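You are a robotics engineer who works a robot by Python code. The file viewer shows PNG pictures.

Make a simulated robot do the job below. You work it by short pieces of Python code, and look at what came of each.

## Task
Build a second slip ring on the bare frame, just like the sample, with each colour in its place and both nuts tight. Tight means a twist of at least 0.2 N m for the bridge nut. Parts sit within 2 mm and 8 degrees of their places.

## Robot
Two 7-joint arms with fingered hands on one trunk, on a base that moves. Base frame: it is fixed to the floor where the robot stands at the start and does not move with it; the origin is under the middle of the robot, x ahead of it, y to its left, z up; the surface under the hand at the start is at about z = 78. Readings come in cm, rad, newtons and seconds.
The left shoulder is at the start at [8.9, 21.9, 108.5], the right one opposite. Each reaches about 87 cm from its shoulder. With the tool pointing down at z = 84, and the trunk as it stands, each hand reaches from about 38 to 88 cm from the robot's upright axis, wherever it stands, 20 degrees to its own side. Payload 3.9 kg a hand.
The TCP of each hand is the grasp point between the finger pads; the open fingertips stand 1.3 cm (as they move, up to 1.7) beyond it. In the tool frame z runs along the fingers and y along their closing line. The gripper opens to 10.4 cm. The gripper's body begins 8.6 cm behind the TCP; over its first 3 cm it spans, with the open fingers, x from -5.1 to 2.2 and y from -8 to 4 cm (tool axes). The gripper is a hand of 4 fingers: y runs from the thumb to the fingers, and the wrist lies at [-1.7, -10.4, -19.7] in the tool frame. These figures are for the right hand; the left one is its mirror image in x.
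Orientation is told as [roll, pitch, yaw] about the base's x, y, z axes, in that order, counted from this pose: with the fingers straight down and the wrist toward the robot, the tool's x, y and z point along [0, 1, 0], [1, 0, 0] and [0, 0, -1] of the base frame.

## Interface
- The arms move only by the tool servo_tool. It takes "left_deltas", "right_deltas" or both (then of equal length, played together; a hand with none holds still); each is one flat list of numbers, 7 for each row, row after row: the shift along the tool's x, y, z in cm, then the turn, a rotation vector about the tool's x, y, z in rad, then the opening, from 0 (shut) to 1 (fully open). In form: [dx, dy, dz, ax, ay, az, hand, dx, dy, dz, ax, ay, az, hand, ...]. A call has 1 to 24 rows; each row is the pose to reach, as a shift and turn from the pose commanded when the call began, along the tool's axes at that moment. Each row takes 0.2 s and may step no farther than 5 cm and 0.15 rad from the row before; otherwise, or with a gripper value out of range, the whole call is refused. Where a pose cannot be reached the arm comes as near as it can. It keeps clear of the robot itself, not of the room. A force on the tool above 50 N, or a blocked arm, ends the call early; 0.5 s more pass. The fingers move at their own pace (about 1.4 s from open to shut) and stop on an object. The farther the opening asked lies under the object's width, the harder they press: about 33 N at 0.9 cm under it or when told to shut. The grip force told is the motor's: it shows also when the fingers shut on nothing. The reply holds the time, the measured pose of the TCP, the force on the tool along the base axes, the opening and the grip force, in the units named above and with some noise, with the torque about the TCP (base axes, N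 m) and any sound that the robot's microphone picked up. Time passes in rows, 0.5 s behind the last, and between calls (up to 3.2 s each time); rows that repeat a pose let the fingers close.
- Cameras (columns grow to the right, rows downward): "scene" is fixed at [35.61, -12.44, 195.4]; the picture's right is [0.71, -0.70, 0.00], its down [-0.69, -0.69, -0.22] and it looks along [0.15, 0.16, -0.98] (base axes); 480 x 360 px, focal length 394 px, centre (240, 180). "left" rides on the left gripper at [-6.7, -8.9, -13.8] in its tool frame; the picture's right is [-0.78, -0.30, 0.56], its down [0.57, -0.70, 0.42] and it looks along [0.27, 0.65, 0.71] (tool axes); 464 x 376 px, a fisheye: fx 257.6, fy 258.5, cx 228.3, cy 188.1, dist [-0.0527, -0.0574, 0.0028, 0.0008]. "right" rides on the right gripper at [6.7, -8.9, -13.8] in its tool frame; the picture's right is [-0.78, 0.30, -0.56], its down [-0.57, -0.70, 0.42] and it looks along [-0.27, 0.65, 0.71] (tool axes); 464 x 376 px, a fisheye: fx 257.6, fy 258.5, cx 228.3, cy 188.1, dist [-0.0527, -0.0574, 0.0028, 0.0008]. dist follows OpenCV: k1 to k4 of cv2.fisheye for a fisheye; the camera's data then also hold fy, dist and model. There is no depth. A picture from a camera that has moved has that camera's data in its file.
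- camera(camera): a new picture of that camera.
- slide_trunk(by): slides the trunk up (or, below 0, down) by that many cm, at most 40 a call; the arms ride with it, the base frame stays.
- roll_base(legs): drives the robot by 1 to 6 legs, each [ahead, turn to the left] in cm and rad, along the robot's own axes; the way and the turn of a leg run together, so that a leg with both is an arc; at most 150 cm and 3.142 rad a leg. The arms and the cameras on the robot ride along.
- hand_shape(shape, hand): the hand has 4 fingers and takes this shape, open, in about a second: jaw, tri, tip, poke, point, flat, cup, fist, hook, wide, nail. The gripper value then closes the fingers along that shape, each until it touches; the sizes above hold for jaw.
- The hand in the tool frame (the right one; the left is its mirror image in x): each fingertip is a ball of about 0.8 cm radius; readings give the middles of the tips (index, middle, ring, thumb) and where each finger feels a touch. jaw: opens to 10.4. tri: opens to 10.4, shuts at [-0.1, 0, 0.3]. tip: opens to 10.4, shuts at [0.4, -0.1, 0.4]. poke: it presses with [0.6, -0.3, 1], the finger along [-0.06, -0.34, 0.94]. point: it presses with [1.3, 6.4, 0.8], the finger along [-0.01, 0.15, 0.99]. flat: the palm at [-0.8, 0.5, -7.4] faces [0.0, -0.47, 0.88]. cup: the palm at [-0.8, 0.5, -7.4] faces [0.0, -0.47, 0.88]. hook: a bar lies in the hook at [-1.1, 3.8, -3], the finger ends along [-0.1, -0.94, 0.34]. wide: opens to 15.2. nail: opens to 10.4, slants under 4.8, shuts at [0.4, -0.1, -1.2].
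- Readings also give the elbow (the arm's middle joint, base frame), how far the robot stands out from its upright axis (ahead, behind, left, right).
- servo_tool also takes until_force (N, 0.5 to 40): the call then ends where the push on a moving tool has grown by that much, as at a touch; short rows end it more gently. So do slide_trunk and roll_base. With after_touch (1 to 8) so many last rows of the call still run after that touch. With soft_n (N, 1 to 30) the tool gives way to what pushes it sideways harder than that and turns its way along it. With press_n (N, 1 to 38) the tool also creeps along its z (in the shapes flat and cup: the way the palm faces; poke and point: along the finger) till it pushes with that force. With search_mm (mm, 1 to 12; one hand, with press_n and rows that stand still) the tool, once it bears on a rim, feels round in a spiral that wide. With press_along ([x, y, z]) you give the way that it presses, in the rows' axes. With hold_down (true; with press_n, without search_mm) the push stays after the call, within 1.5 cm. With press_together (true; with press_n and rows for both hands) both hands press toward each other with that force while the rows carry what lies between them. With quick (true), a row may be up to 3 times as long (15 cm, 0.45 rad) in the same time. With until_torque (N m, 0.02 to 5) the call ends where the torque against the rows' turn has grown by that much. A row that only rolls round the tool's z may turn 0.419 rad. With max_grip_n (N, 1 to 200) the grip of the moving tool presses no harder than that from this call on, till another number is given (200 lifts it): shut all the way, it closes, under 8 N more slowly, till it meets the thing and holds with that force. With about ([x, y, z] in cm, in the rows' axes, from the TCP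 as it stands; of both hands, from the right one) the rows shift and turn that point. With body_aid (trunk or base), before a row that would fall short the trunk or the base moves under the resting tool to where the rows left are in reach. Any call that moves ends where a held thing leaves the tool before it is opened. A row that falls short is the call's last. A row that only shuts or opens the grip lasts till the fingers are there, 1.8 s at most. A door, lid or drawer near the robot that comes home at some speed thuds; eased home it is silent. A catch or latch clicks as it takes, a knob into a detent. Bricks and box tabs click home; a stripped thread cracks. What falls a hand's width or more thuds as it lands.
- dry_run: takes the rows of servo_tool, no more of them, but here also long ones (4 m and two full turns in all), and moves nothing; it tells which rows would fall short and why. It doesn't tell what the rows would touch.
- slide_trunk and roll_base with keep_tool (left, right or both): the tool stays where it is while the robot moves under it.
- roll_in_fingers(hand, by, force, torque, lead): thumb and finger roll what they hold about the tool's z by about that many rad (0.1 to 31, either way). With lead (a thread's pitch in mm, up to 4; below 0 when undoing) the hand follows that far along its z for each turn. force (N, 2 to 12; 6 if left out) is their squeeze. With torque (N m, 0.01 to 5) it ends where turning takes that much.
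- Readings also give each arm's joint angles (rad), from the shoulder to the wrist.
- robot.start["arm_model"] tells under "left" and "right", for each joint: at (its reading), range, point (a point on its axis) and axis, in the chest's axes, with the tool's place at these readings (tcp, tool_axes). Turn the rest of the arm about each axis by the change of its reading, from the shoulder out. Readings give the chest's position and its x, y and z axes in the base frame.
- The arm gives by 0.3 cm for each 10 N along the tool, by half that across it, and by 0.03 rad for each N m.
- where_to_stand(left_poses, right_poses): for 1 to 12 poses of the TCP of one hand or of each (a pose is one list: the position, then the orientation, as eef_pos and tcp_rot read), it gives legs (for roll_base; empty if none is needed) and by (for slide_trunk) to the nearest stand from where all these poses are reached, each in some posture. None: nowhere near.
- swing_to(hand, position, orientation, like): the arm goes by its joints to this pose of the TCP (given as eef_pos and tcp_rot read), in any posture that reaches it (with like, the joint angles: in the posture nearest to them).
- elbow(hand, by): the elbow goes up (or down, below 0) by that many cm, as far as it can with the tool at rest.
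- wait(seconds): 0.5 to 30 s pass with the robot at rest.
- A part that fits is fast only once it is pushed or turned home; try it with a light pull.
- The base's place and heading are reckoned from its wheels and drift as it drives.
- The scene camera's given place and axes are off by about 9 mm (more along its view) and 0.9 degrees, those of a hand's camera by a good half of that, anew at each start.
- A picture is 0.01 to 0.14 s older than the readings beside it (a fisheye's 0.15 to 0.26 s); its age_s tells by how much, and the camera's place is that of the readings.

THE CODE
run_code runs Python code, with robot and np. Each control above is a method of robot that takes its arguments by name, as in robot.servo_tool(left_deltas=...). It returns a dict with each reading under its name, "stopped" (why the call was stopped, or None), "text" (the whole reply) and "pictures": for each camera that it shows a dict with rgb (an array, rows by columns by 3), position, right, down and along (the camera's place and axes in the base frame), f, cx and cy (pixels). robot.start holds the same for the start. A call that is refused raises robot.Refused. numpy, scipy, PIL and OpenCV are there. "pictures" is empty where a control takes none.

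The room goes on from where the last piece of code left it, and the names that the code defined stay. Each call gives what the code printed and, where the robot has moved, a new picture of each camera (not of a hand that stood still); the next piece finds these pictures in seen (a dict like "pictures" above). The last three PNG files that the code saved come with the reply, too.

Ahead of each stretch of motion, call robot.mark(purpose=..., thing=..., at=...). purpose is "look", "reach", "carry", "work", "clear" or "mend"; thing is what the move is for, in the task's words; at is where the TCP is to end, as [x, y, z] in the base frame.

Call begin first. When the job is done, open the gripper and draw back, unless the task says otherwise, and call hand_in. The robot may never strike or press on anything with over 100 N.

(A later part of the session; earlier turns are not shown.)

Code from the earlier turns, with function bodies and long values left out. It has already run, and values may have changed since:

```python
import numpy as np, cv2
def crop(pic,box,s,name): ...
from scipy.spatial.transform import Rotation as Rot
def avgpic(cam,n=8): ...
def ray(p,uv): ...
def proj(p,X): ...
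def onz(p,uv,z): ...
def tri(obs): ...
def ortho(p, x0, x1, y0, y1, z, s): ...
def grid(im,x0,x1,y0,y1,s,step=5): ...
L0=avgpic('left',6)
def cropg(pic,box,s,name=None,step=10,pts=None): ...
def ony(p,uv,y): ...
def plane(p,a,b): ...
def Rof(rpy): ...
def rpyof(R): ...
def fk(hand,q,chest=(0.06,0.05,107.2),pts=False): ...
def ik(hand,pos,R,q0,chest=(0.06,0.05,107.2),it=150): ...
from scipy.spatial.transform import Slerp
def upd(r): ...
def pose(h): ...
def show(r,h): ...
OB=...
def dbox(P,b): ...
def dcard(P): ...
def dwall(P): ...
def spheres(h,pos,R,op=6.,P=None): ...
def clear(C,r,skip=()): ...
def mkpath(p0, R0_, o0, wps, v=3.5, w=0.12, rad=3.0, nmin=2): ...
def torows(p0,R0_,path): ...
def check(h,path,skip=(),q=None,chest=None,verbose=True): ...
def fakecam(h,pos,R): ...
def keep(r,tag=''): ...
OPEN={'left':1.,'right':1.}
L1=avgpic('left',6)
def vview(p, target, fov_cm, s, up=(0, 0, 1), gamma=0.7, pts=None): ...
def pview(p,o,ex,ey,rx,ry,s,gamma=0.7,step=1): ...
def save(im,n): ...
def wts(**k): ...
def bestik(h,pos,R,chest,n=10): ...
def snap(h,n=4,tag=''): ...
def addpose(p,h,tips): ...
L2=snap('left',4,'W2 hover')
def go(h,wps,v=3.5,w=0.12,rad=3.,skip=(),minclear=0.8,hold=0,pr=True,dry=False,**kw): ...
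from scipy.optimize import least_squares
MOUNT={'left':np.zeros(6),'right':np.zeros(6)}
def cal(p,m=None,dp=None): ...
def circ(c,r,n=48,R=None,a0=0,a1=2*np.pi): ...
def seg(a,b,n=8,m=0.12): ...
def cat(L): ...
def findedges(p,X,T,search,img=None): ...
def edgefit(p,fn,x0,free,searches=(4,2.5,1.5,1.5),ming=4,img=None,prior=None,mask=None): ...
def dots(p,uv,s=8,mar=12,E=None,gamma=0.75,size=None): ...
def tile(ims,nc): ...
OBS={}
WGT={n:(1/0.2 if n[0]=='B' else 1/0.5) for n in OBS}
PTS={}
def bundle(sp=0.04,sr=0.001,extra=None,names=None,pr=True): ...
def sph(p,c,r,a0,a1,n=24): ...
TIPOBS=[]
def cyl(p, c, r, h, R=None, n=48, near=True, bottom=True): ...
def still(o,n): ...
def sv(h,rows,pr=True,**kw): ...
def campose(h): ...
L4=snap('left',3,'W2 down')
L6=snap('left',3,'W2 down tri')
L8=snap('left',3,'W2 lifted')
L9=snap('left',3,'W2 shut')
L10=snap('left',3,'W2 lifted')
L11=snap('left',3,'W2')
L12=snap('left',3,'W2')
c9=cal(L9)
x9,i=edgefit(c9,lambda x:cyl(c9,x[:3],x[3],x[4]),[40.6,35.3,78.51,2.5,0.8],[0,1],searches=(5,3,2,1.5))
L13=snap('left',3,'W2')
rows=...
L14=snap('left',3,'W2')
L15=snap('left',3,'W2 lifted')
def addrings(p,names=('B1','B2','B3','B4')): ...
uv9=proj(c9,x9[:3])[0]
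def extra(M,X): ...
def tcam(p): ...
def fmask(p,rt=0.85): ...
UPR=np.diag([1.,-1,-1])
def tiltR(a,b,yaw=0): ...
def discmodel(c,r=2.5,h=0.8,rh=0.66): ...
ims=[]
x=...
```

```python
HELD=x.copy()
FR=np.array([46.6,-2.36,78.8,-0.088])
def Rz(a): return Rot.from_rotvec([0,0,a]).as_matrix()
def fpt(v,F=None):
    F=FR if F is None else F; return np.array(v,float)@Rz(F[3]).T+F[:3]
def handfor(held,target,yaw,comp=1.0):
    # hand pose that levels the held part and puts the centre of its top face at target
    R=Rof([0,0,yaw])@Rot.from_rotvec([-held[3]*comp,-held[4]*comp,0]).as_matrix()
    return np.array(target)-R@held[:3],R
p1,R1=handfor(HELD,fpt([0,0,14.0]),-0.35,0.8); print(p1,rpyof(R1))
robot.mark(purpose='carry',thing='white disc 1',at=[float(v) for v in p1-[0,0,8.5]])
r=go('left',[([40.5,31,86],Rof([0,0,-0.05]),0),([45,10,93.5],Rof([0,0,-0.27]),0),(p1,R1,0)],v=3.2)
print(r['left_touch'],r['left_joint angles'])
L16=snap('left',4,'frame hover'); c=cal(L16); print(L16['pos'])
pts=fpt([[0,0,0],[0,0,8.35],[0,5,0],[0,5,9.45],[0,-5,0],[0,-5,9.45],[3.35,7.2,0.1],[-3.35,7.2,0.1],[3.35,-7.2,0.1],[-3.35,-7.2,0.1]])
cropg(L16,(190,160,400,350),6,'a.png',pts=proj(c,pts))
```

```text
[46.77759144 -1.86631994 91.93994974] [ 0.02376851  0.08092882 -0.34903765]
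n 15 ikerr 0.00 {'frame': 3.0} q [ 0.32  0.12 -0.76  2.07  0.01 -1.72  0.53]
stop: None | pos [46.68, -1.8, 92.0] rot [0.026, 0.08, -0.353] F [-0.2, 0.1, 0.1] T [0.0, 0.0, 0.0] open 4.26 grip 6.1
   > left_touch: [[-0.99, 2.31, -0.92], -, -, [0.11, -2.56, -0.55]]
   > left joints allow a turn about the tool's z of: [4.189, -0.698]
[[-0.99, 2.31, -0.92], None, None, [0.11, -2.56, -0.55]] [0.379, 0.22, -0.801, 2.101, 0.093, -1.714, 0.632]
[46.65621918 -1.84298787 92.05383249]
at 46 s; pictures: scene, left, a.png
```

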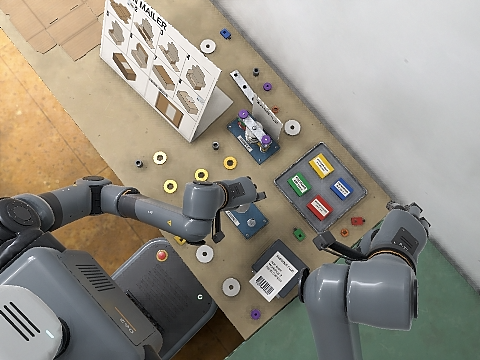

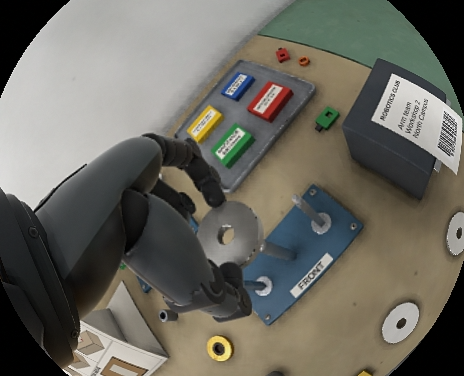

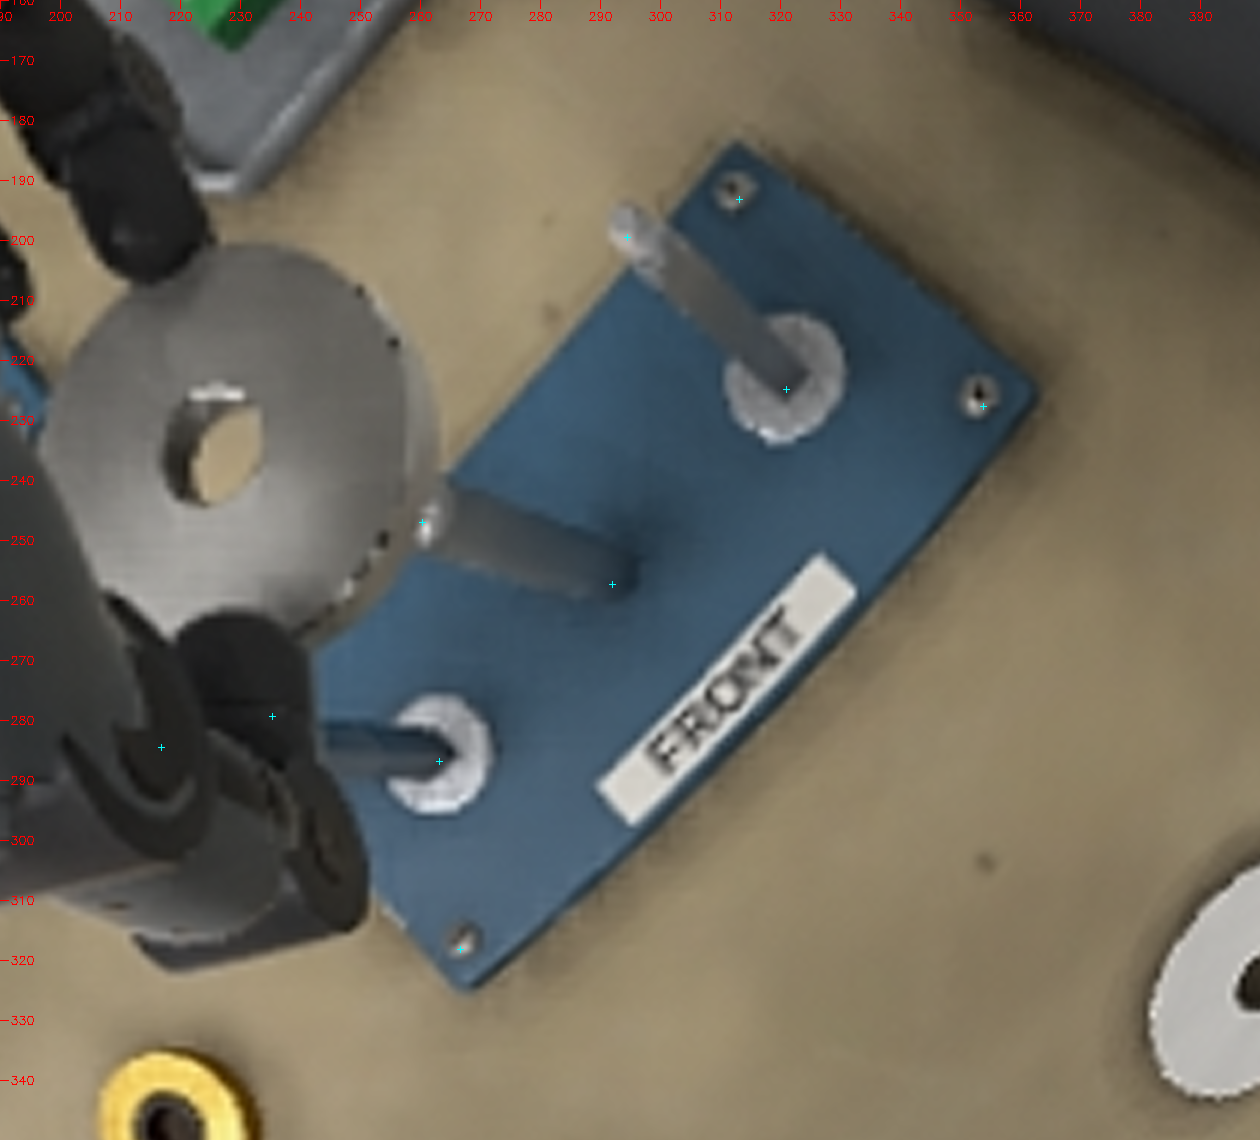

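```python
POLY={'left':np.array([(0,100),(160,128),(200,135),(212,165),(200,200),(198,232),(209,256),(223,270),(243,283),(254,312),(218,325),(160,308),(125,262),(85,376),(0,376)])}
POLY['right']=np.c_[460-POLY['left'][:,0],POLY['left'][:,1]]
def hmask(p,held=None,rh=2.6):
    m=fmask(p).astype(np.uint8); cv2.fillPoly(m,[POLY[p['cam']].astype(np.int32)],1)
    if held is not None:
        c=tcam(p); R=tiltR(held[3],held[4])
        uv=proj(c,np.r_[circ(held[:3],rh,32,R)[0],circ(held[:3]-R[:,2]*(held[6] if len(held)>6 else 0.9),rh,32,R)[0]])
        cv2.fillConvexPoly(m,cv2.convexHull(uv.round().astype(np.int32)),1)
    return m>0
def tmask(p):
    m=fmask(p).astype(np.uint8); P=np.array([(0,180),(150,185),(180,203),(197,230),(209,257),(222,272),(230,320),(0,376)])
    if p['cam']=='right': P=np.c_[460-P[:,0],P[:,1]]
    cv2.fillPoly(m,[P.astype(np.int32)],1); return m>0
DIM=dict(W=4.25,L=8.0,rc=1.2,lx=-3.3,lw=0.6,ll=3.0,rs=0.5,hp=0.4,rt=0.3,sx=3.35,sy=7.2,sp=5.0)
def vsil(c,base,r,z0,z1,n=8):
    v=c['position']-base; a=np.arctan2(v[1],v[0]); L=[]
    for sg in(1,-1):
        b=a+sg*np.arccos(min(1,r/np.hypot(v[0],v[1]))); e=base+np.array([np.cos(b),np.sin(b),0])*r; L.append(seg(e+[0,0,z0],e+[0,0,z1],n,0.05))
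    return L
def framemodel(c,F0,parts=('plate','label','colL','colR','shaft','postL','postR'),lev=(0,0,0)):
    v=(c['position']-F0[:3])@Rz(F0[3]); sq={}
    for nm,sy in(('postL',1),('postR',-1)):
        d=np.array([0,5*sy])-v[:2]; cs=np.array([[1,1],[1,-1],[-1,1],[-1,-1]]); q=d+0.4*cs
        ang=np.arctan2(d[0]*q[:,1]-d[1]*q[:,0],q@d); sq[nm]=(cs[ang.argmin()],cs[ang.argmax()])
    def fn(F,D=None):
        D=D or DIM; f=lambda a:fpt(a,F); W,Lh=D['W'],D['L']; L=[]
        if 'plate' in parts:
            for a,b,vis,n in(([W,-Lh],[W,Lh],v[0]>W,24),([-W,-Lh],[-W,Lh],v[0]<-W,24),([-W,Lh],[W,Lh],v[1]>Lh,14),([-W,-Lh],[W,-Lh],v[1]<-Lh,14)):
                z=-0.8 if vis else 0; L.append(seg(f([*a,z]),f([*b,z]),n,0.05))
        if 'label' in parts:
            a,b,l=D['lx']-D['lw'],D['lx']+D['lw'],D['ll']
            L+=[seg(f([a,-l,0.01]),f([a,l,0.01]),12),seg(f([b,-l,0.01]),f([b,l,0.01]),12),seg(f([a,l,.01]),f([b,l,.01]),4,.25),seg(f([a,-l,.01]),f([b,-l,.01]),4,.25)]
        for nm,sy in(('colL',1),('colR',-1)):
            if nm in parts: L.append(circ(f([0,sy*D['sp'],0.02]),D['rc'],24))
        if 'shaft' in parts: L+=vsil(c,f([0,0,0]),D['rs'],lev[1]+0.6,7.8,12)
        for nm,sy,l0 in(('postL',1,lev[0]),('postR',-1,lev[2])):
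            if nm in parts:
                if l0<6:
                    for cc in sq[nm]:
                        e=np.array([cc[0]*D['hp'],sy*D['sp']+cc[1]*D['hp'],0]); L.append(seg(f(e+[0,0,l0+0.8]),f(e+[0,0,6.7]),10,0.03))
                L+=vsil(c,f([0,sy*D['sp'],0]),D['rt'],max(7.7,l0+0.2),9.1,5)
        return cat(L)
    return fn
def fitframe(p,mask,F0=None,free=(0,1,2,3),prior=(0.3,0.3,0.06,0.01),**k):
    c=cal(p); F0=FR if F0 is None else F0
    return edgefit(c,framemodel(c,F0,**k),F0,free,searches=(3,2,1.5,1.2),mask=mask,prior=[prior[j] for j in free],ming=2.5)
keys=list(DIM); FV=[(L0,hmask(L0)),(L1,hmask(L1)),(L2,hmask(L2)),(L16,hmask(L16,HELD))]
Fs=[FR.copy() for _ in FV]
for S in (3,2,1.5,1.2):
    dat=[]
    for (p,m),F in zip(FV,Fs):
        c=cal(p); fn=framemodel(c,F); X,Tn=fn(F); E,n,st=findedges(c,X,Tn,S); uv=np.clip(proj(c,X).round().astype(int),0,[463,375])
        dat.append((c,fn,E,n,np.clip(st/8,0,1)*(st>2.5)*~m[uv[:,1],uv[:,0]]))
    def res(x):
        D=dict(zip(keys,x[4:16])); e=[]
        for j,(c,fn,E,n,w) in enumerate(dat):
            F=x[:4]+np.r_[x[16+3*j:19+3*j],0]; e.append(w*((proj(c,fn(F,D)[0])-E)*n).sum(1))
        return np.concatenate(e+[x[16:]/0.07*0.3,(x[4:16]-[DIM[k] for k in keys])*0.3])
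    o=least_squares(res,np.r_[FR,[DIM[k] for k in keys],np.concatenate([F[:3]-FR[:3] for F in Fs])],loss='cauchy',f_scale=0.4)
    FR=o.x[:4].copy(); DIM=dict(zip(keys,o.x[4:16])); Fs=[FR+np.r_[o.x[16+3*j:19+3*j],0] for j in range(4)]
print(FR.round(3),{k:round(float(v),3) for k,v in DIM.items()},o.x[16:].round(2))
ims=[]
for (p,m),F in zip(FV,Fs):
    c=cal(p); uv=proj(c,framemodel(c,F)(F)[0]); uv=uv[(uv[:,0]<464)&(uv[:,1]<376)]; ims.append(dots(c,uv,size=650,mar=6))
save(tile(ims,2),'a.png')
```

```text
[46.7   -2.478 78.59  -0.083] {'W': 4.234, 'L': 8.084, 'rc': 1.217, 'lx': -3.409, 'lw': 0.597, 'll': 3.048, 'rs': 0.612, 'hp': 0.391, 'rt': 0.305, 'sx': 3.35, 'sy': 7.2, 'sp': 5.051} [-0.03  0.01  0.37  0.01  0.03 -0.02 -0.03 -0.08 -0.06  0.05  0.01  0.15]
at 46 s; pictures: a.png
```

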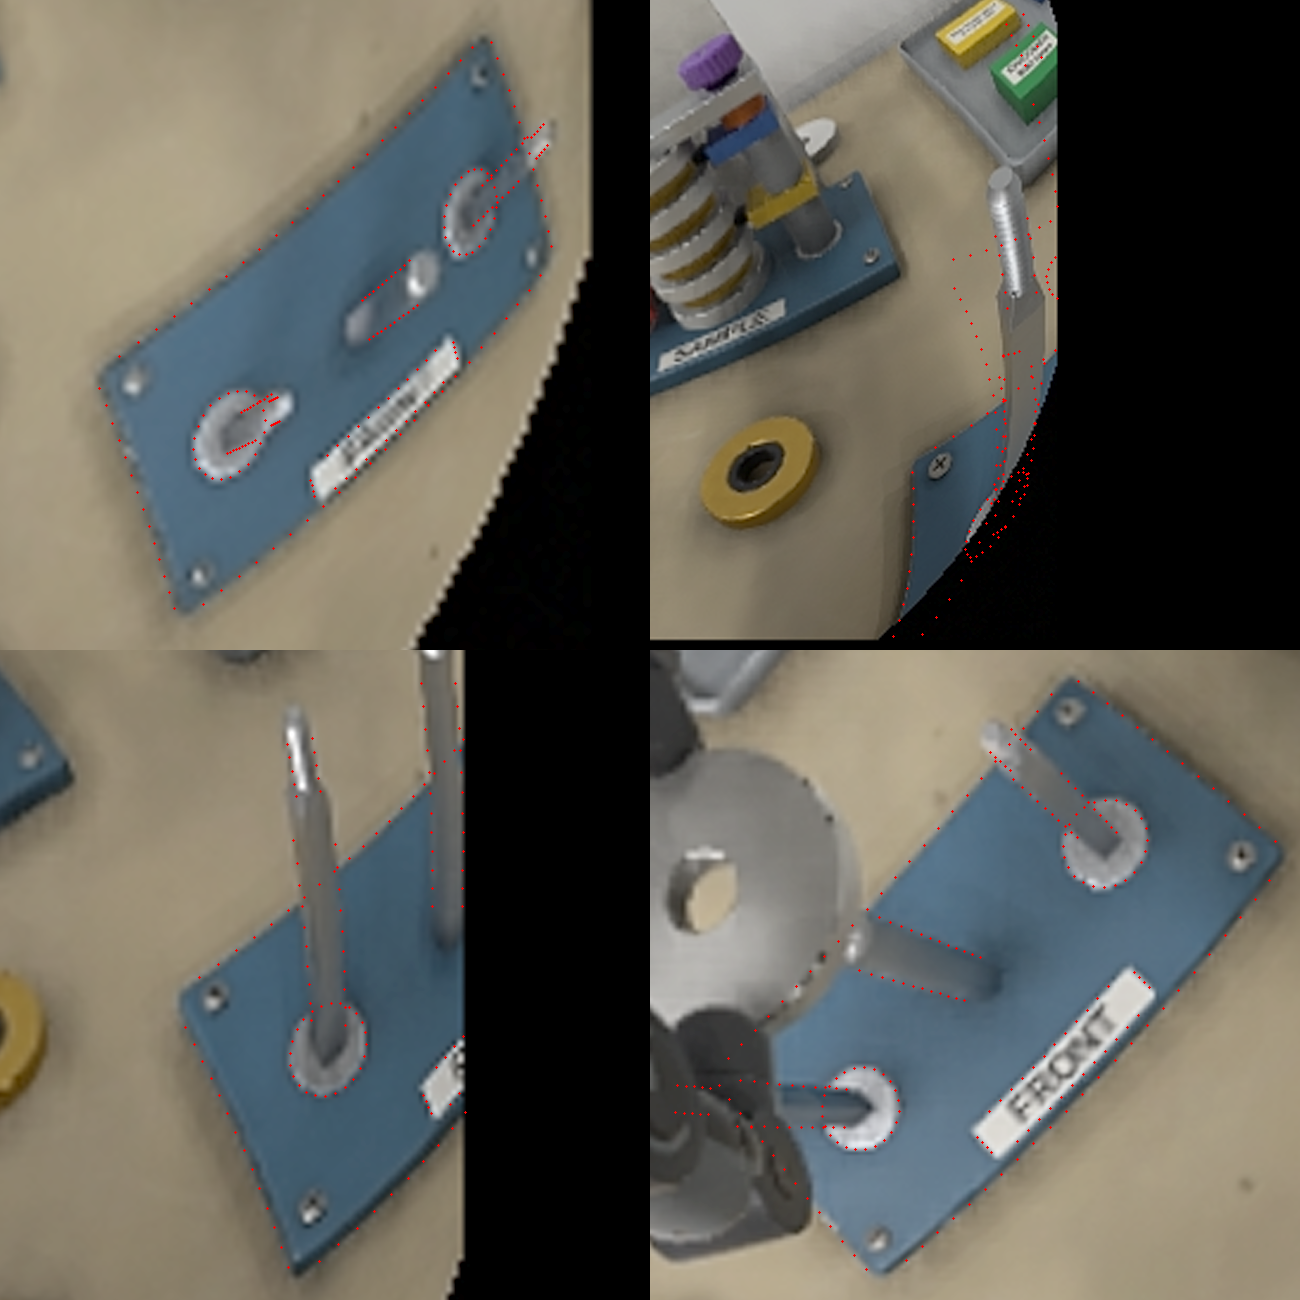

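```python
DIM=dict(W=4.2,L=8.0,rc=1.2,lx=-3.38,lw=0.6,ll=3.0,rs=0.6,hp=0.39,rt=0.3,sx=3.35,sy=7.2,sp=5.0)
_fe=findedges
def findedges(p,X,T,search,img=None):
    E,n,st=_fe(p,X,T,search,img); d=X-p['position']
    return E,n,st*((d@p['along'])/np.linalg.norm(d,axis=1)>0.42)
EOBS=[]   # (picture, model fn, E, n, w)
def addframe(p,mask,F0=None,**k):
    c=cal(p); F0=FR if F0 is None else F0
    F,i=fitframe(p,mask,F0,prior=(0.3,0.3,0.2,0.01),**k); fn=framemodel(c,F,**k); X,Tn=fn(F); E,n,st=findedges(c,X,Tn,1.2)
    uv=np.clip(proj(c,X).round().astype(int),0,[463,375]); w=np.clip(st/8,0,1)*(st>2.5)*~mask[uv[:,1],uv[:,0]]
    e=((proj(c,X)-E)*n).sum(1); w=w*(np.abs(e)<0.8)
    Xf=(X-F[:3])@Rz(F[3]); k_=w>0
    EOBS[:]=[a for a in EOBS if a[0] is not p]; EOBS.append((p,Xf[k_],E[k_],n[k_],w[k_])); return F,i
DP={}
def bundle2(sp=0.06,sr=0.001,pr=True):
    global FR
    names=[n for n in OBS if len(OBS[n])>=2]; views=[]
    for p in [p for n in names for p,_ in OBS[n]]+[a[0] for a in EOBS]:
        if not any(p is v for v in views): views.append(p)
    per=[[(k,uv,WGT.get(n,2)) for k,n in enumerate(names) for p,uv in OBS[n] if p is v] for v in views]
    per=[(np.array([a[0] for a in l],int),np.array([a[1] for a in l]),np.array([a[2] for a in l])) for l in per]
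    pe=[[a for a in EOBS if a[0] is v] for v in views]
    X0=np.array([PTS[n] if n in PTS else tri([(cal(p),uv) for p,uv in OBS[n]])[0] for n in names]); nv=len(views)
    def res(x):
        M={'left':x[:6],'right':x[6:12]}; F=x[12:16]; D=x[16:16+6*nv].reshape(nv,6); X=x[16+6*nv:].reshape(-1,3); e=[]
        for v,d,(k,uv,w),es in zip(views,D,per,pe):
            c=cal(v,M[v['cam']],d)
            if len(k): e.append(((proj(c,X[k])-uv)*w[:,None]).ravel())
            for _,Xf,E,n,w in es: e.append(w*((proj(c,fpt(Xf,F))-E)*n).sum(1)/0.8)
        e.append((D/np.array([sp]*3+[sr]*3)).ravel()); e.append(x[:12]/np.array(([0.5]*3+[0.007]*3)*2))
        zs=np.array([X[k,2] for k,n in enumerate(names) if n in('B1','B2','B3','B4')]); e.append((zs-zs.mean())/0.02)
        e.append(extra(M,dict(zip(names,X))))
        return np.concatenate(e)
    o=least_squares(res,np.r_[MOUNT['left'],MOUNT['right'],FR,np.zeros(6*nv),X0.ravel()],loss='soft_l1',f_scale=2,x_scale='jac',max_nfev=15)
    x=o.x; sd=np.sqrt(np.diag(np.linalg.pinv(o.jac.T@o.jac)))
    MOUNT['left']=x[:6].copy(); MOUNT['right']=x[6:12].copy(); FR=x[12:16].copy(); X=x[16+6*nv:].reshape(-1,3); D=x[16:16+6*nv].reshape(nv,6)
    for n,a in zip(names,X): PTS[n]=a
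    for v,d in zip(views,D): DP[id(v)]=d
    if pr:
        print('cost',round(2*o.cost,1),'n',len(o.fun)-len(x)); print('L',x[:6].round(4),sd[:6].round(4)); print('R',x[6:12].round(4),sd[6:12].round(4)); print('FR',FR.round(3),sd[12:16].round(3))
        print('dpose rms',np.sqrt((D**2).mean(0)).round(4)); print({n:PTS[n].round(2).tolist() for n in names})
FR=np.array([46.68,-2.45,78.8,-0.083])
for p,m in FV:
    F,i=addframe(p,m); print(F.round(3),round(i['rms'],2),round(i['inl'],2))
addrings(L16); bundle2()
F,i=fitframe(L16,FV[3][1]); print('L16',F.round(3),i['rms'],i['inl'],DP[id(L16)].round(3))
c=tcam(L16); x,i=edgefit(c,discmodel(c),HELD,[0,1,2,3,4],mask=tmask(L16),prior=[1,1,0.1,0.2,0.2]); print(x.round(3),i['rms'],i['inl']); HELD=x
save(np.concatenate([dots(c,i['uv'],size=600,mar=20,E=i['E']),vview(cal(L2),fpt([0,2.5,6]),(7.5,7.5),80,pts=fpt([[0,5,z] for z in (7,8,9,10)]+[[0,0,z] for z in (7,8,9)]))],1),'a.png')
save(vview(cal(L1),fpt([0,5,8]),(3,5),160,pts=fpt([[0,5,z] for z in np.arange(6,10.1,0.5)])),'b.png')
```

```text
[46.693 -2.347 79.46  -0.085] 0.28 0.83
[46.616 -2.359 78.711 -0.085] 0.25 0.17
[46.564 -2.433 78.708 -0.082] 0.29 0.42
[46.657 -2.502 79.024 -0.083] 0.26 0.8
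cost 140.5 n 648
L [-0.4418 -0.0801 -0.7104 -0.0067  0.0068  0.0072] [0.0805 0.0718 0.0643 0.0012 0.0019 0.0014]
R [0. 0. 0. 0. 0. 0.] [0.5   0.5   0.5   0.007 0.007 0.007]
FR [46.693 -2.42  78.872 -0.081] [0.093 0.085 0.064 0.003]
dpose rms [0.047  0.0473 0.0678 0.0004 0.0003 0.0003]
{'B1': [54.47, 10.21, 78.71], 'B2': [45.53, 13.55, 78.71], 'B3': [36.43, 17.54, 78.7], 'B4': [40.14, 26.35, 78.72], 'sNR': [61.44, 4.35, 79.09], 'sNL': [62.7, 18.49, 79.06], 'fFL': [50.67, 4.38, 78.88], 'fNL': [43.98, 4.98, 78.9], 'G1': [54.9, 17.03, 80.34], 'cardc': [50.1, 23.36, 78.45], 'nutL': [65.85, 16.2, 88.31], 'nutR': [65.04, 6.11, 88.33], 'br1': [76.06, 29.92, 78.84], 'br2': [75.26, 24.95, 78.84], 'br3': [74.51, 20.08, 78.72], 'colL': [47.14, 2.6, 79.0], 'signTR': [69.65, 4.73, 94.2]}
L16 [46.692 -2.521 79.026 -0.081] 0.2530295526629249 0.7958333333333333 [-0.012  0.092 -0.101  0.     0.    -0.   ]
[-0.625 -0.067 -0.916 -0.034  0.035] 0.34102753208784864 0.5625
at 46 s; pictures: a.png, b.png
```

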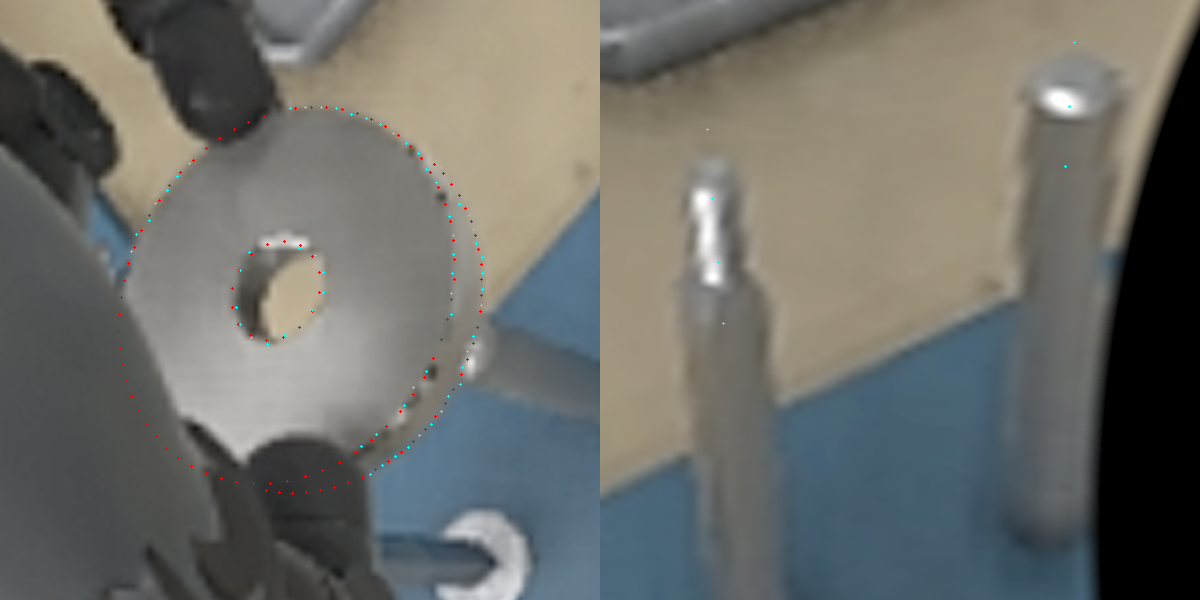

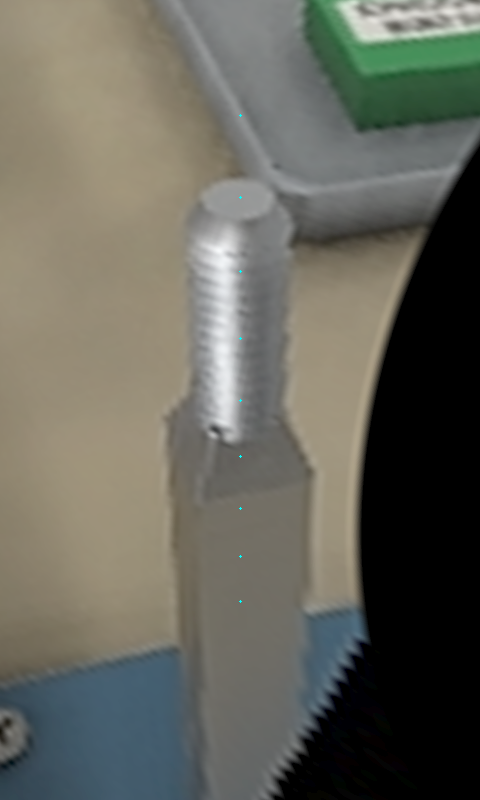

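```python
def relmove(h,p,wps,v=2.0,w=0.1,hold=0,pr=True,rad=0.6,**kw):
    # waypoints given in the frame of picture p's own pose reading; the hand has not moved since p
    path=mkpath(p['pos'],p['R'],OPEN[h],wps,v,w,rad); path+=[path[-1]]*hold
    return sv(h,torows(p['pos'],p['R'],path),pr=pr,**kw)
def measure(h,held,model,free,prior,fk_={},rh=2.6,tag='',F0=None):
    p=snap(h,4,tag); c=tcam(p)
    x,i=edgefit(c,model(c),held,free,mask=tmask(p),prior=prior)
    F,j=fitframe(p,hmask(p,x,rh),F0,prior=(0.3,0.3,0.1,0.003),**fk_)
    print('held',x.round(3),'rms %.2f inl %.2f'%(i['rms'],i['inl']),'| frame',F.round(3),'rms %.2f inl %.2f'%(j['rms'],j['inl']))
    Rw=p['R']@tiltR(x[3],x[4],x[5] if len(x)>5 else 0); top=p['pos']+p['R']@x[:3]; loc=(top-F[:3])@Rz(F[3])
    print('   part top in frame',loc.round(2),'axis',(Rw[:,2]@Rz(F[3])).round(3),'yaw rel %.3f'%(np.arctan2(Rw[1,0],Rw[0,0])-F[3]))
    save(np.concatenate([dots(c,i['uv'],size=600,mar=18,E=i['E']),dots(cal(p),j['uv'][j['ok']],size=600,mar=10)],1),'a.png')
    return p,x,F
p1,R1=handfor(HELD,fpt([0,0,9.7],F),-0.35,1.0); print(p1,rpyof(R1))
r=relmove('left',L16,[(p1,R1,0)])
L17,HELD,F=measure('left',HELD,discmodel,[0,1,2,3,4],[1,1,0.1,0.2,0.2])
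```

```text
[46.92819999 -1.97631025 87.78630896] [-0.03527478  0.03422309 -0.35060373]
stop: None | pos [47.01, -2.09, 87.59] rot [-0.038, 0.039, -0.352] F [-0.2, -0.4, -0.4] T [-0.02, 0.0, -0.03] open 4.26 grip 6.2
   > left_touch: [[-0.9, 2.29, -0.93], -, -, [0.19, -2.51, -0.47]]
   > left joints allow a turn about the tool's z of: [4.014, -0.873]
   tips [[-0.99, 2.87, -1.06], [1.08, -0.17, -5.83], [3.04, -0.36, -6.39], [-0.07, -3.17, -1.39]]
held [-0.588 -0.021 -0.788 -0.07   0.015] rms 0.32 inl 0.58 | frame [46.849 -2.497 78.733 -0.081] rms 0.29 inl 0.60
   part top in frame [ 0.04 -0.18  9.67] axis [-0.026  0.03   0.999] yaw rel 1.304
at 47 s; pictures: scene, left, a.png
```

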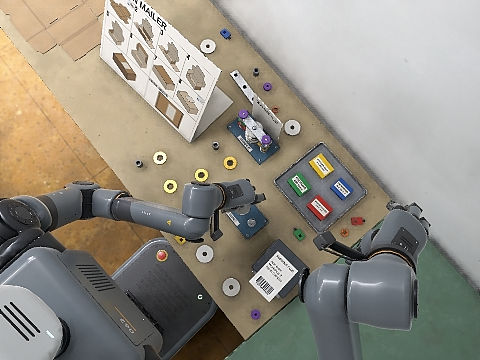

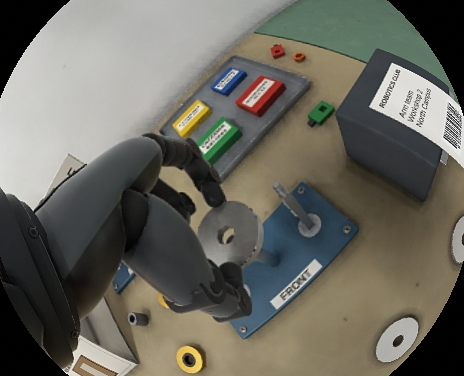

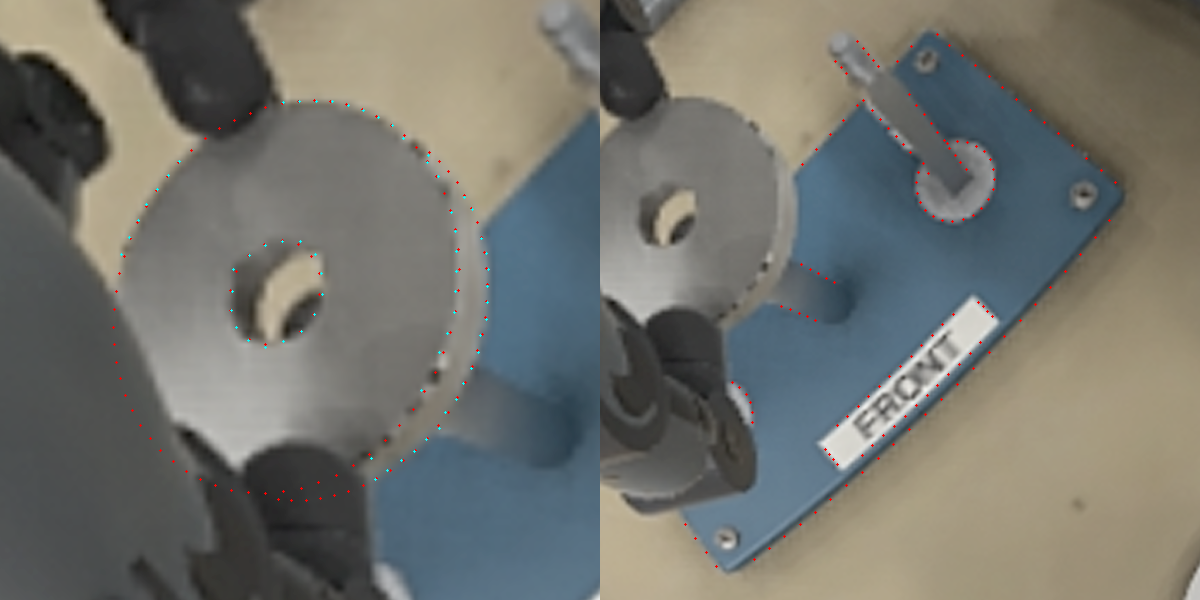

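```python
def insert(h,p,dxy,depths,uf=2.5,dR=None,F=None,**kw):
    # dxy: correction in frame axes; depths: cumulative descents
    F=FR if F is None else F
    d=Rz(F[3])@np.array([dxy[0],dxy[1],0]); R1=p['R'] if dR is None else dR@p['R']
    path=[(p['pos']+d-[0,0,z],R1,OPEN[h]) for z in depths]
    return sv(h,torows(p['pos'],p['R'],path),until_force=uf,**kw)
r=insert('left',L17,(-0.07,0.18),[0.05,0.2,0.45,0.7,1.0,1.4,1.9,2.4,2.9,3.4])
L18,x,F=measure('left',HELD,discmodel,[0,1,2,3,4],[1,1,0.1,0.2,0.2])
```

```text
stop: stopped in row 4 (left hand): the force on the tool changed by as much as was asked; the commanded pose now lies on the row's line, as far along as the tool got | pos [46.83, -1.84, 87.4] rot [-0.038, 0.039, -0.352] F [-1.0, 0.6, -1.2] T [0.01, 0.02, 0.02] open 4.26 grip 6.0
   > left_touch: [[-0.89, 2.3, -0.93], -, -, [0.12, -2.52, -0.55]]
   > left joints allow a turn about the tool's z of: [4.014, -0.873]
   > stopped in row 4 (left hand): the force on the tool changed by as much as was asked; the commanded pose now lies on the row's line, as far along as the tool got
   tips [[-0.97, 2.74, -1.03], [1.08, -0.17, -5.83], [3.04, -0.36, -6.39], [-0.07, -3.17, -1.39]]
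held [-0.582 -0.015 -0.755 -0.085  0.066] rms 0.32 inl 0.58 | frame [46.709 -2.281 78.932 -0.082] rms 0.32 inl 0.57
   part top in frame [-0.02 -0.06  9.18] axis [-0.055 -0.018  0.998] yaw rel 1.303
at 48 s; pictures: scene, a.png
```

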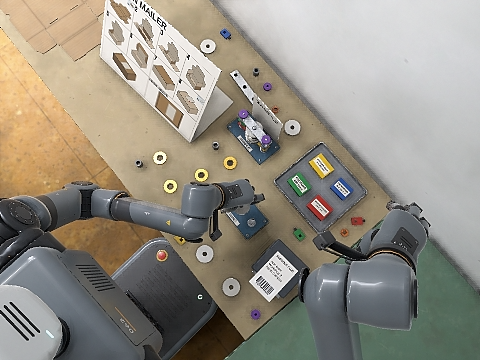

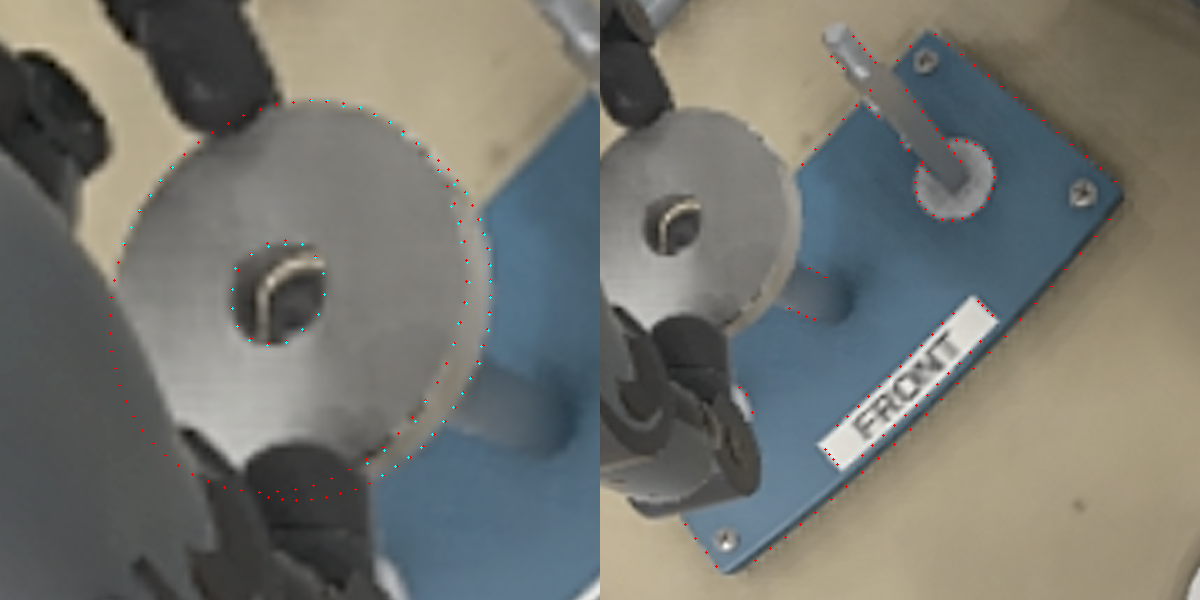

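```python
r=insert('left',L18,(0.0,0.04),[0.15,0.35,0.6,0.9,1.3,1.8,2.3,2.8],uf=4)
L19,x,F=measure('left',HELD,discmodel,[0,1,2,3,4],[1,1,0.1,0.2,0.2])
```

```text
stop: None | pos [47.0, -1.85, 84.53] rot [-0.036, 0.039, -0.351] F [-0.7, 0.3, 0.0] T [0.01, 0.06, -0.01] open 4.24 grip 5.8
   > left_touch: [[-0.86, 2.3, -0.86], -, -, [0.11, -2.43, -0.54]]
   > left joints allow a turn about the tool's z of: [4.014, -0.873]
   tips [[-0.97, 2.74, -1.03], [1.08, -0.17, -5.83], [3.04, -0.36, -6.39], [0.01, -2.99, -1.25]]
held [-0.534  0.015 -0.706 -0.089 -0.007] rms 0.33 inl 0.54 | frame [46.76  -2.448 78.735 -0.081] rms 0.32 inl 0.49
   part top in frame [0.03 0.09 6.39] axis [-0.038  0.055  0.998] yaw rel 1.302
at 50 s; pictures: scene, left, a.png
```

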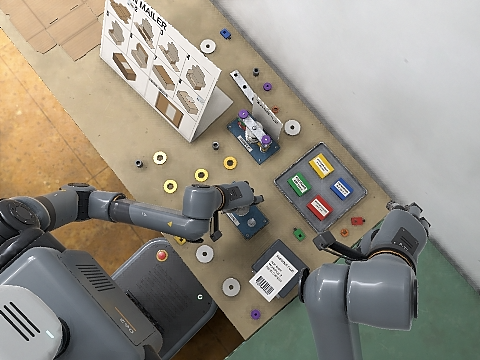

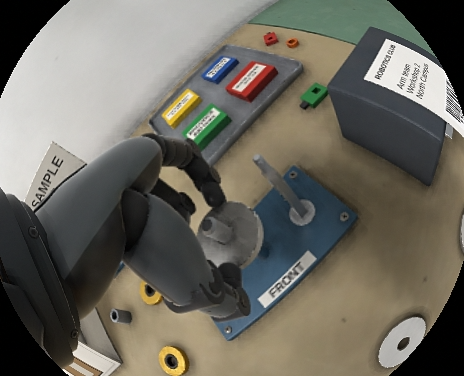

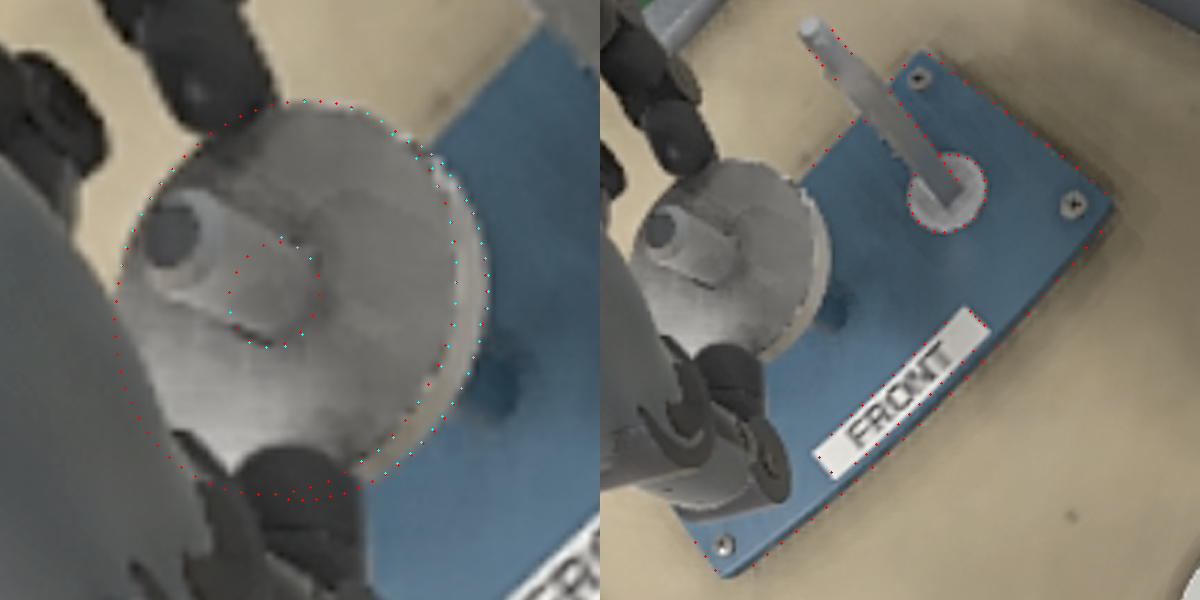

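```python
OB['printer']=([35,-31,77],[49.5,-15.5,91]); OB['frame']=([45.8,-8.0,77],[47.6,3.1,88.4])
print(onz(cal(L16),[(378,58),(344,130),(420,197)],78).round(1),onz(cal(L17),[(378,49),(337,108),(435,197)],78).round(1))
print(tri([(cal(L16),np.array((378,58.5))),(cal(L19),np.array((371,27)))]))
r=sv('left',[*(L19['R'].T@[0,0,-0.6]),0,0,0,0, *(L19['R'].T@[0,0,-1.1]),0,0,0,0, *(L19['R'].T@[0,0,-1.3]),0,0,0,0],until_force=4)
robot.mark(purpose='clear',thing='white disc 1',at=[47,-1.9,90])
r=sv('left',still(0.55,1))
def pickpose(h,X,yaw,z,off=(-0.48,-0.05)):
    R=Rof([0,0,yaw]); s=1 if h=='left' else -1
    p=np.array([X[0],X[1],0.])-R@np.array([off[0]*s,off[1],0]); p[2]=z; return p,R
def up(h,z): 
    p,R=pose(h); return (np.array([p[0],p[1],z]),R,OPEN[h])
ph,Rh=pickpose('left',PTS['B2'],-0.35,80.6)
robot.mark(purpose='reach',thing='brass ring 1',at=[float(ph[0]),float(ph[1]),77.7])
r=go('left',[up('left',91.5),([45.8,12.5,90.5],Rh,0.46),(ph+[0,0,2.5],Rh,0.46),(ph,Rh,0.46)],rad=1.8,skip=('frame',),v=3.2)
print(r['left_fingertips'])
L20=snap('left',3,'B2 hover'); c=cal(L20)
def ringmodel(c,r=2.0,h=0.8):
    def fn(x):
        R=tiltR(x[3],x[4]); return cat([cyl(c,x[:3],r,h,R,48),circ(x[:3],1.0,40,R)])
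    return fn
def totool(p,X): return p['R'].T@(np.array(X)-p['pos'])
def fittable(p,X,model,yaw=0,free=(0,1),searches=(6,4,2.5,1.5,1.5),name='a.png'):
    # part lying level on the table; X = centre of its top face in the base frame
    c=cal(p); q=dict(c); Q=UPR  # use a z-down copy of the base frame so that the held-part models apply
    q.update(position=Q@c['position'],right=Q@c['right'],down=Q@c['down'],along=Q@c['along'])
    x,i=edgefit(q,model(q),[*(Q@np.array(X)),0,0,yaw],free,searches=searches,mask=tmask(p))
    X=Q@x[:3]; print('part',X.round(2),'yaw %.3f rms %.2f inl %.2f'%(x[5],i['rms'],i['inl']),'tool',totool(p,X).round(2))
    save(dots(q,i['uv'],size=600,mar=22,E=i['E']),name); return X,x[5]
X,_=fittable(L20,[*PTS['B2'][:2],78.75],ringmodel)
```

```text
[[ 51.9 -35.5  78. ]
 [ 51.  -19.5  78. ]
 [ 37.4 -17.   78. ]] [[ 52.6 -37.3  78. ]
 [ 52.8 -21.7  78. ]
 [ 36.1 -17.9  78. ]]
(array([ 48.4001346 , -28.68375531,  84.65417551]), [array([0.1, 0. ]), array([-0.1, -0. ])])
stop: None | pos [46.86, -1.97, 83.24] rot [-0.039, 0.037, -0.349] F [0.9, -1.1, 0.1] T [0.03, 0.04, 0.02] open 4.24 grip 6.2
   > left_touch: [[-0.94, 2.3, -0.95], -, -, [0.16, -2.51, -0.44]]
   > left joints allow a turn about the tool's z of: [4.014, -0.873]
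   tips [[-0.97, 2.74, -1.03], [1.08, -0.17, -5.83], [3.04, -0.36, -6.39], [0.01, -2.99, -1.25]]
stop: None | pos [46.87, -1.97, 83.27] rot [-0.039, 0.036, -0.351] F [-0.2, 0.9, -1.1] T [0.01, 0.01, -0.04] open 5.7 grip 0.1
   > left_mean force: [-0.05, -0.1, -0.05]
   > right_mean force: [0.2, -0.05, -0.11]
   > left joints allow a turn about the tool's z of: [4.014, -0.873]
   tips [[-1.05, 3.6, -0.52], [1.04, -0.36, -4.59], [3.03, -0.75, -5.42], [-0.13, -3.76, -0.66]]
n 12 ikerr 0.00 {'tray': 7.7, 'card': 6.8} q [-0.1   0.53 -0.55  2.18  0.16 -1.18  0.38]
stop: None | pos [45.79, 14.11, 80.64] rot [-0.003, 0.004, -0.352] F [0.6, -0.2, 0.1] T [0.01, -0.04, 0.03] open 4.67 grip 0.0
   > left joints allow a turn about the tool's z of: [4.014, -1.396]
[[-0.97, 3.1, -1.21], [1.11, -0.38, -4.56], [3.03, -0.75, -5.42], [-0.07, -3.23, -1.19]]
part [45.48 13.63 78.75] yaw 0.000 rms 0.33 inl 0.86 tool [-0.7  -0.02  1.79]
at 55 s; pictures: scene, left, a.png
```

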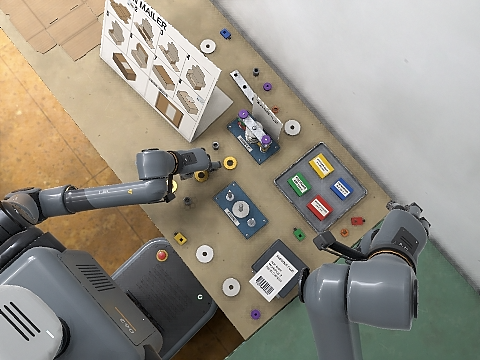

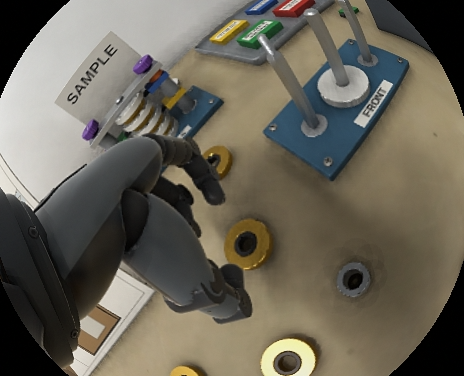

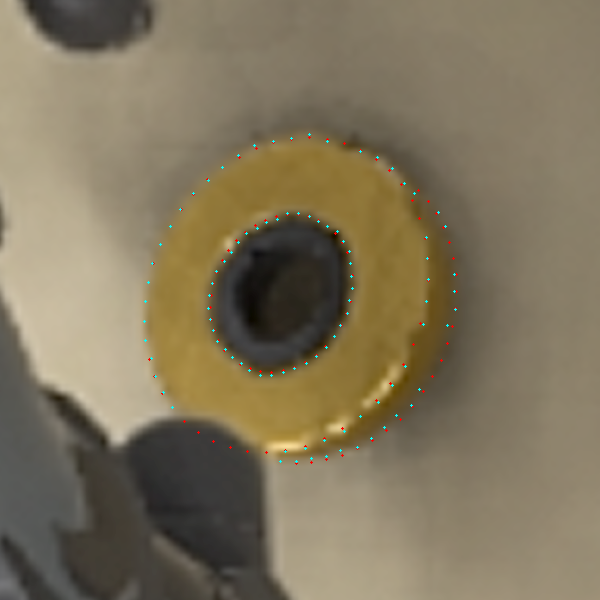

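```python
OB['printer']=([33,-30,77],[49,-15.8,86.5])
def grab(h,p,X,yaw,zt=77.68,off=(-0.48,-0.05),gn=6,press=True,lift=None,thing=''):
    pg,Rg=pickpose(h,X,yaw,zt+0.2,off); o=OPEN[h]
    robot.mark(purpose='reach',thing=thing,at=[float(pg[0]),float(pg[1]),zt])
    mid=pg.copy(); mid[2]=max(pg[2]+0.5*(p['pos'][2]-pg[2]),min(p['pos'][2],pg[2]+1.4))
    r=relmove(h,p,[(mid,Rg,o),(pg,Rg,o)],v=1.0,pr=False,rad=0.3)
    print('down',r[h+'_eef_pos'],r[h+'_contact_force'],r.get(h+'_touch'))
    if r.get(h+'_touch') and abs(r[h+'_contact_force'][2])>6: return r
    if press: r=sv(h,still(o,3)+still(0,6),press_n=3,max_grip_n=gn)
    else: r=sv(h,still(0,6),max_grip_n=gn)
    if r[h+'_gripper_force']<gn*0.6: r=sv(h,still(0,3),max_grip_n=gn)
    return r
r=grab('left',L20,X,-0.35,thing='brass ring 1')
```

```text
down [45.62, 13.86, 77.92] [-0.1, 0.4, 0.7] None
stop: None | pos [45.64, 13.91, 77.54] rot [-0.003, 0.002, -0.352] F [-0.5, 0.6, 2.7] T [-0.02, -0.04, 0.04] open 3.49 grip 6.6
   > left_mean force: [-0.03, 0.07, 1.6]
   > left_touch: [[-0.8, 1.81, -1.06], -, -, [0.02, -2.02, -1.18]]
   > right_mean force: [0.04, 0.02, -0.13]
   > left joints allow a turn about the tool's z of: [4.014, -1.222]
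   tips [[-0.88, 2.4, -1.23], [1.05, -0.17, -5.76], [2.99, -0.46, -6.42], [-0.04, -2.55, -1.35]]
at 60 s; pictures: scene, left
```

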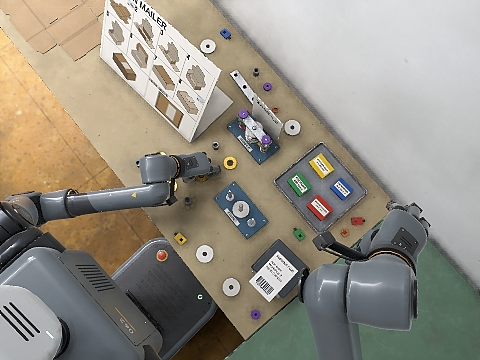

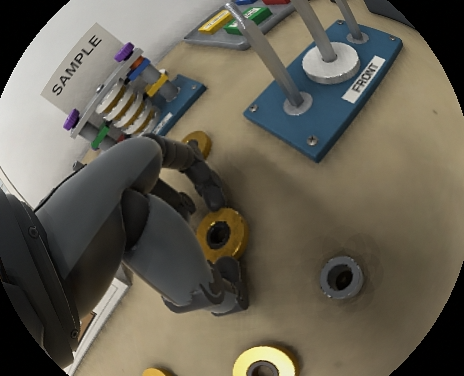

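```python
def go(h,wps,v=3.5,w=0.12,rad=3.,skip=(),minclear=0.8,hold=0,pr=True,dry=False,pre=(),**kw):
    p0,R0_=pose(h); o0=OPEN[h]
    path=[(p0+[0,0,z],R0_,o0) for z in pre]
    path+=mkpath(path[-1][0] if pre else p0,R0_,o0,wps,v,w,rad); path+= [path[-1]]*hold
    m,me,q=check(h,path,skip,verbose=pr or dry)
    sub=path if len(path)<=24 else [path[int(round(i))] for i in np.linspace(0,len(path)-1,24)]
    t=robot.dry_run(**{h+'_deltas':torows(p0,R0_,sub)})['text']
    if dry: print(t); return
    assert t.startswith('every row is in reach'),t
    assert min(m.values())>minclear,m
    r=None
    while path:
        part,path=path[:24],path[24:]
        p0,R0_=pose(h)
        r=upd(robot.servo_tool(**{h+'_deltas':torows(p0,R0_,part)},**kw))
        OPEN[h]=part[-1][2]
        if r['stopped'] or 'out of reach' in r['text']: break
    if pr: show(r,h)
    return r
def heldfit(h,model,x0,free,prior,name='b.png',searches=(5,3,2,1.5,1.5)):
    p=snap(h,3,'held'); c=tcam(p)
    x,i=edgefit(c,model(c),x0,free,mask=tmask(p),prior=prior,searches=searches)
    print('held',x.round(3),'rms %.2f inl %.2f'%(i['rms'],i['inl'])); save(dots(c,i['uv'],size=600,mar=20,E=i['E']),name); return p,x
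def carry(h,held,tgt,yaw,thing,zc=90.6,via=(),v=3.2,**k):
    p1,R1=handfor(held,fpt(tgt),yaw); p0,R0_=pose(h)
    robot.mark(purpose='carry',thing=thing,at=[float(a) for a in p1-[0,0,3.5]])
    zc=max(zc,p1[2]+1.2); d=p1[:2]-p0[:2]; D=np.linalg.norm(d); u=d/D
    a=np.r_[p0[:2]+u*max(0,D-12)*0.25,p0[2]+0.55*(zc-p0[2])]; b=np.r_[p1[:2]-u*min(9,D*0.7),zc]; c_=np.r_[p1[:2],zc-0.2]
    Rm=Slerp([0,1],Rot.from_matrix([R0_,R1]))
    wps=[(a,Rm(0.25).as_matrix(),0)]+[(np.array(q[0],float),q[1],0) for q in via]+[(b,Rm(0.9).as_matrix(),0),(c_,R1,0),(p1,R1,0)]
    if via: wps=wps[1:]
    return go(h,wps,v=v,rad=1.5,pre=(0.5,1.3,2.3),skip=('frame',),**k)
p,HELD=heldfit('left',ringmodel,[-0.45,-0.1,-1.15,0,0],[0,1,2],[1,1,0.1,.2,.2])
r=carry('left',HELD,[0,0,9.8],-0.35,'brass ring 1')
P_,HELD,F=measure('left',HELD,ringmodel,[0,1,2,3,4],[1,1,0.1,0.2,0.2],rh=2.1,fk_=dict(lev=(0,1.6,0)))
```

```text
Traceback (most recent call last):
  File "code38", line 34, in <module>
    p,HELD=heldfit('left',ringmodel,[-0.45,-0.1,-1.15,0,0],[0,1,2],[1,1,0.1,.2,.2])
           ~~~~~~~^^^^^^^^^^^^^^^^^^^^^^^^^^^^^^^^^^^^^^^^^^^^^^^^^^^^^^^^^^^^^^^^^
  File "code38", line 23, in heldfit
    x,i=edgefit(c,model(c),x0,free,mask=tmask(p),prior=prior,searches=searches)
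        ~~~~~~~^^^^^^^^^^^^^^^^^^^^^^^^^^^^^^^^^^^^^^^^^^^^^^^^^^^^^^^^^^^^^^^^
  File "code13", line 47, in edgefit
    o=least_squares(res,x[free],loss='cauchy',f_scale=max(0.3,S/5)); x[free]=o.x
  File "code13", line 45, in res
    if prior is not None: e=np.r_[e,(y-np.array(x0))[free]/np.array(prior)*0.3]
                                    ~~~~~~~~~~~~~~~~~~~~~~^~~~~~~~~~~~~~~~
ValueError: operands could not be broadcast together with shapes (3,) (5,)
at 60 s; pictures: none, as the robot has not moved
```

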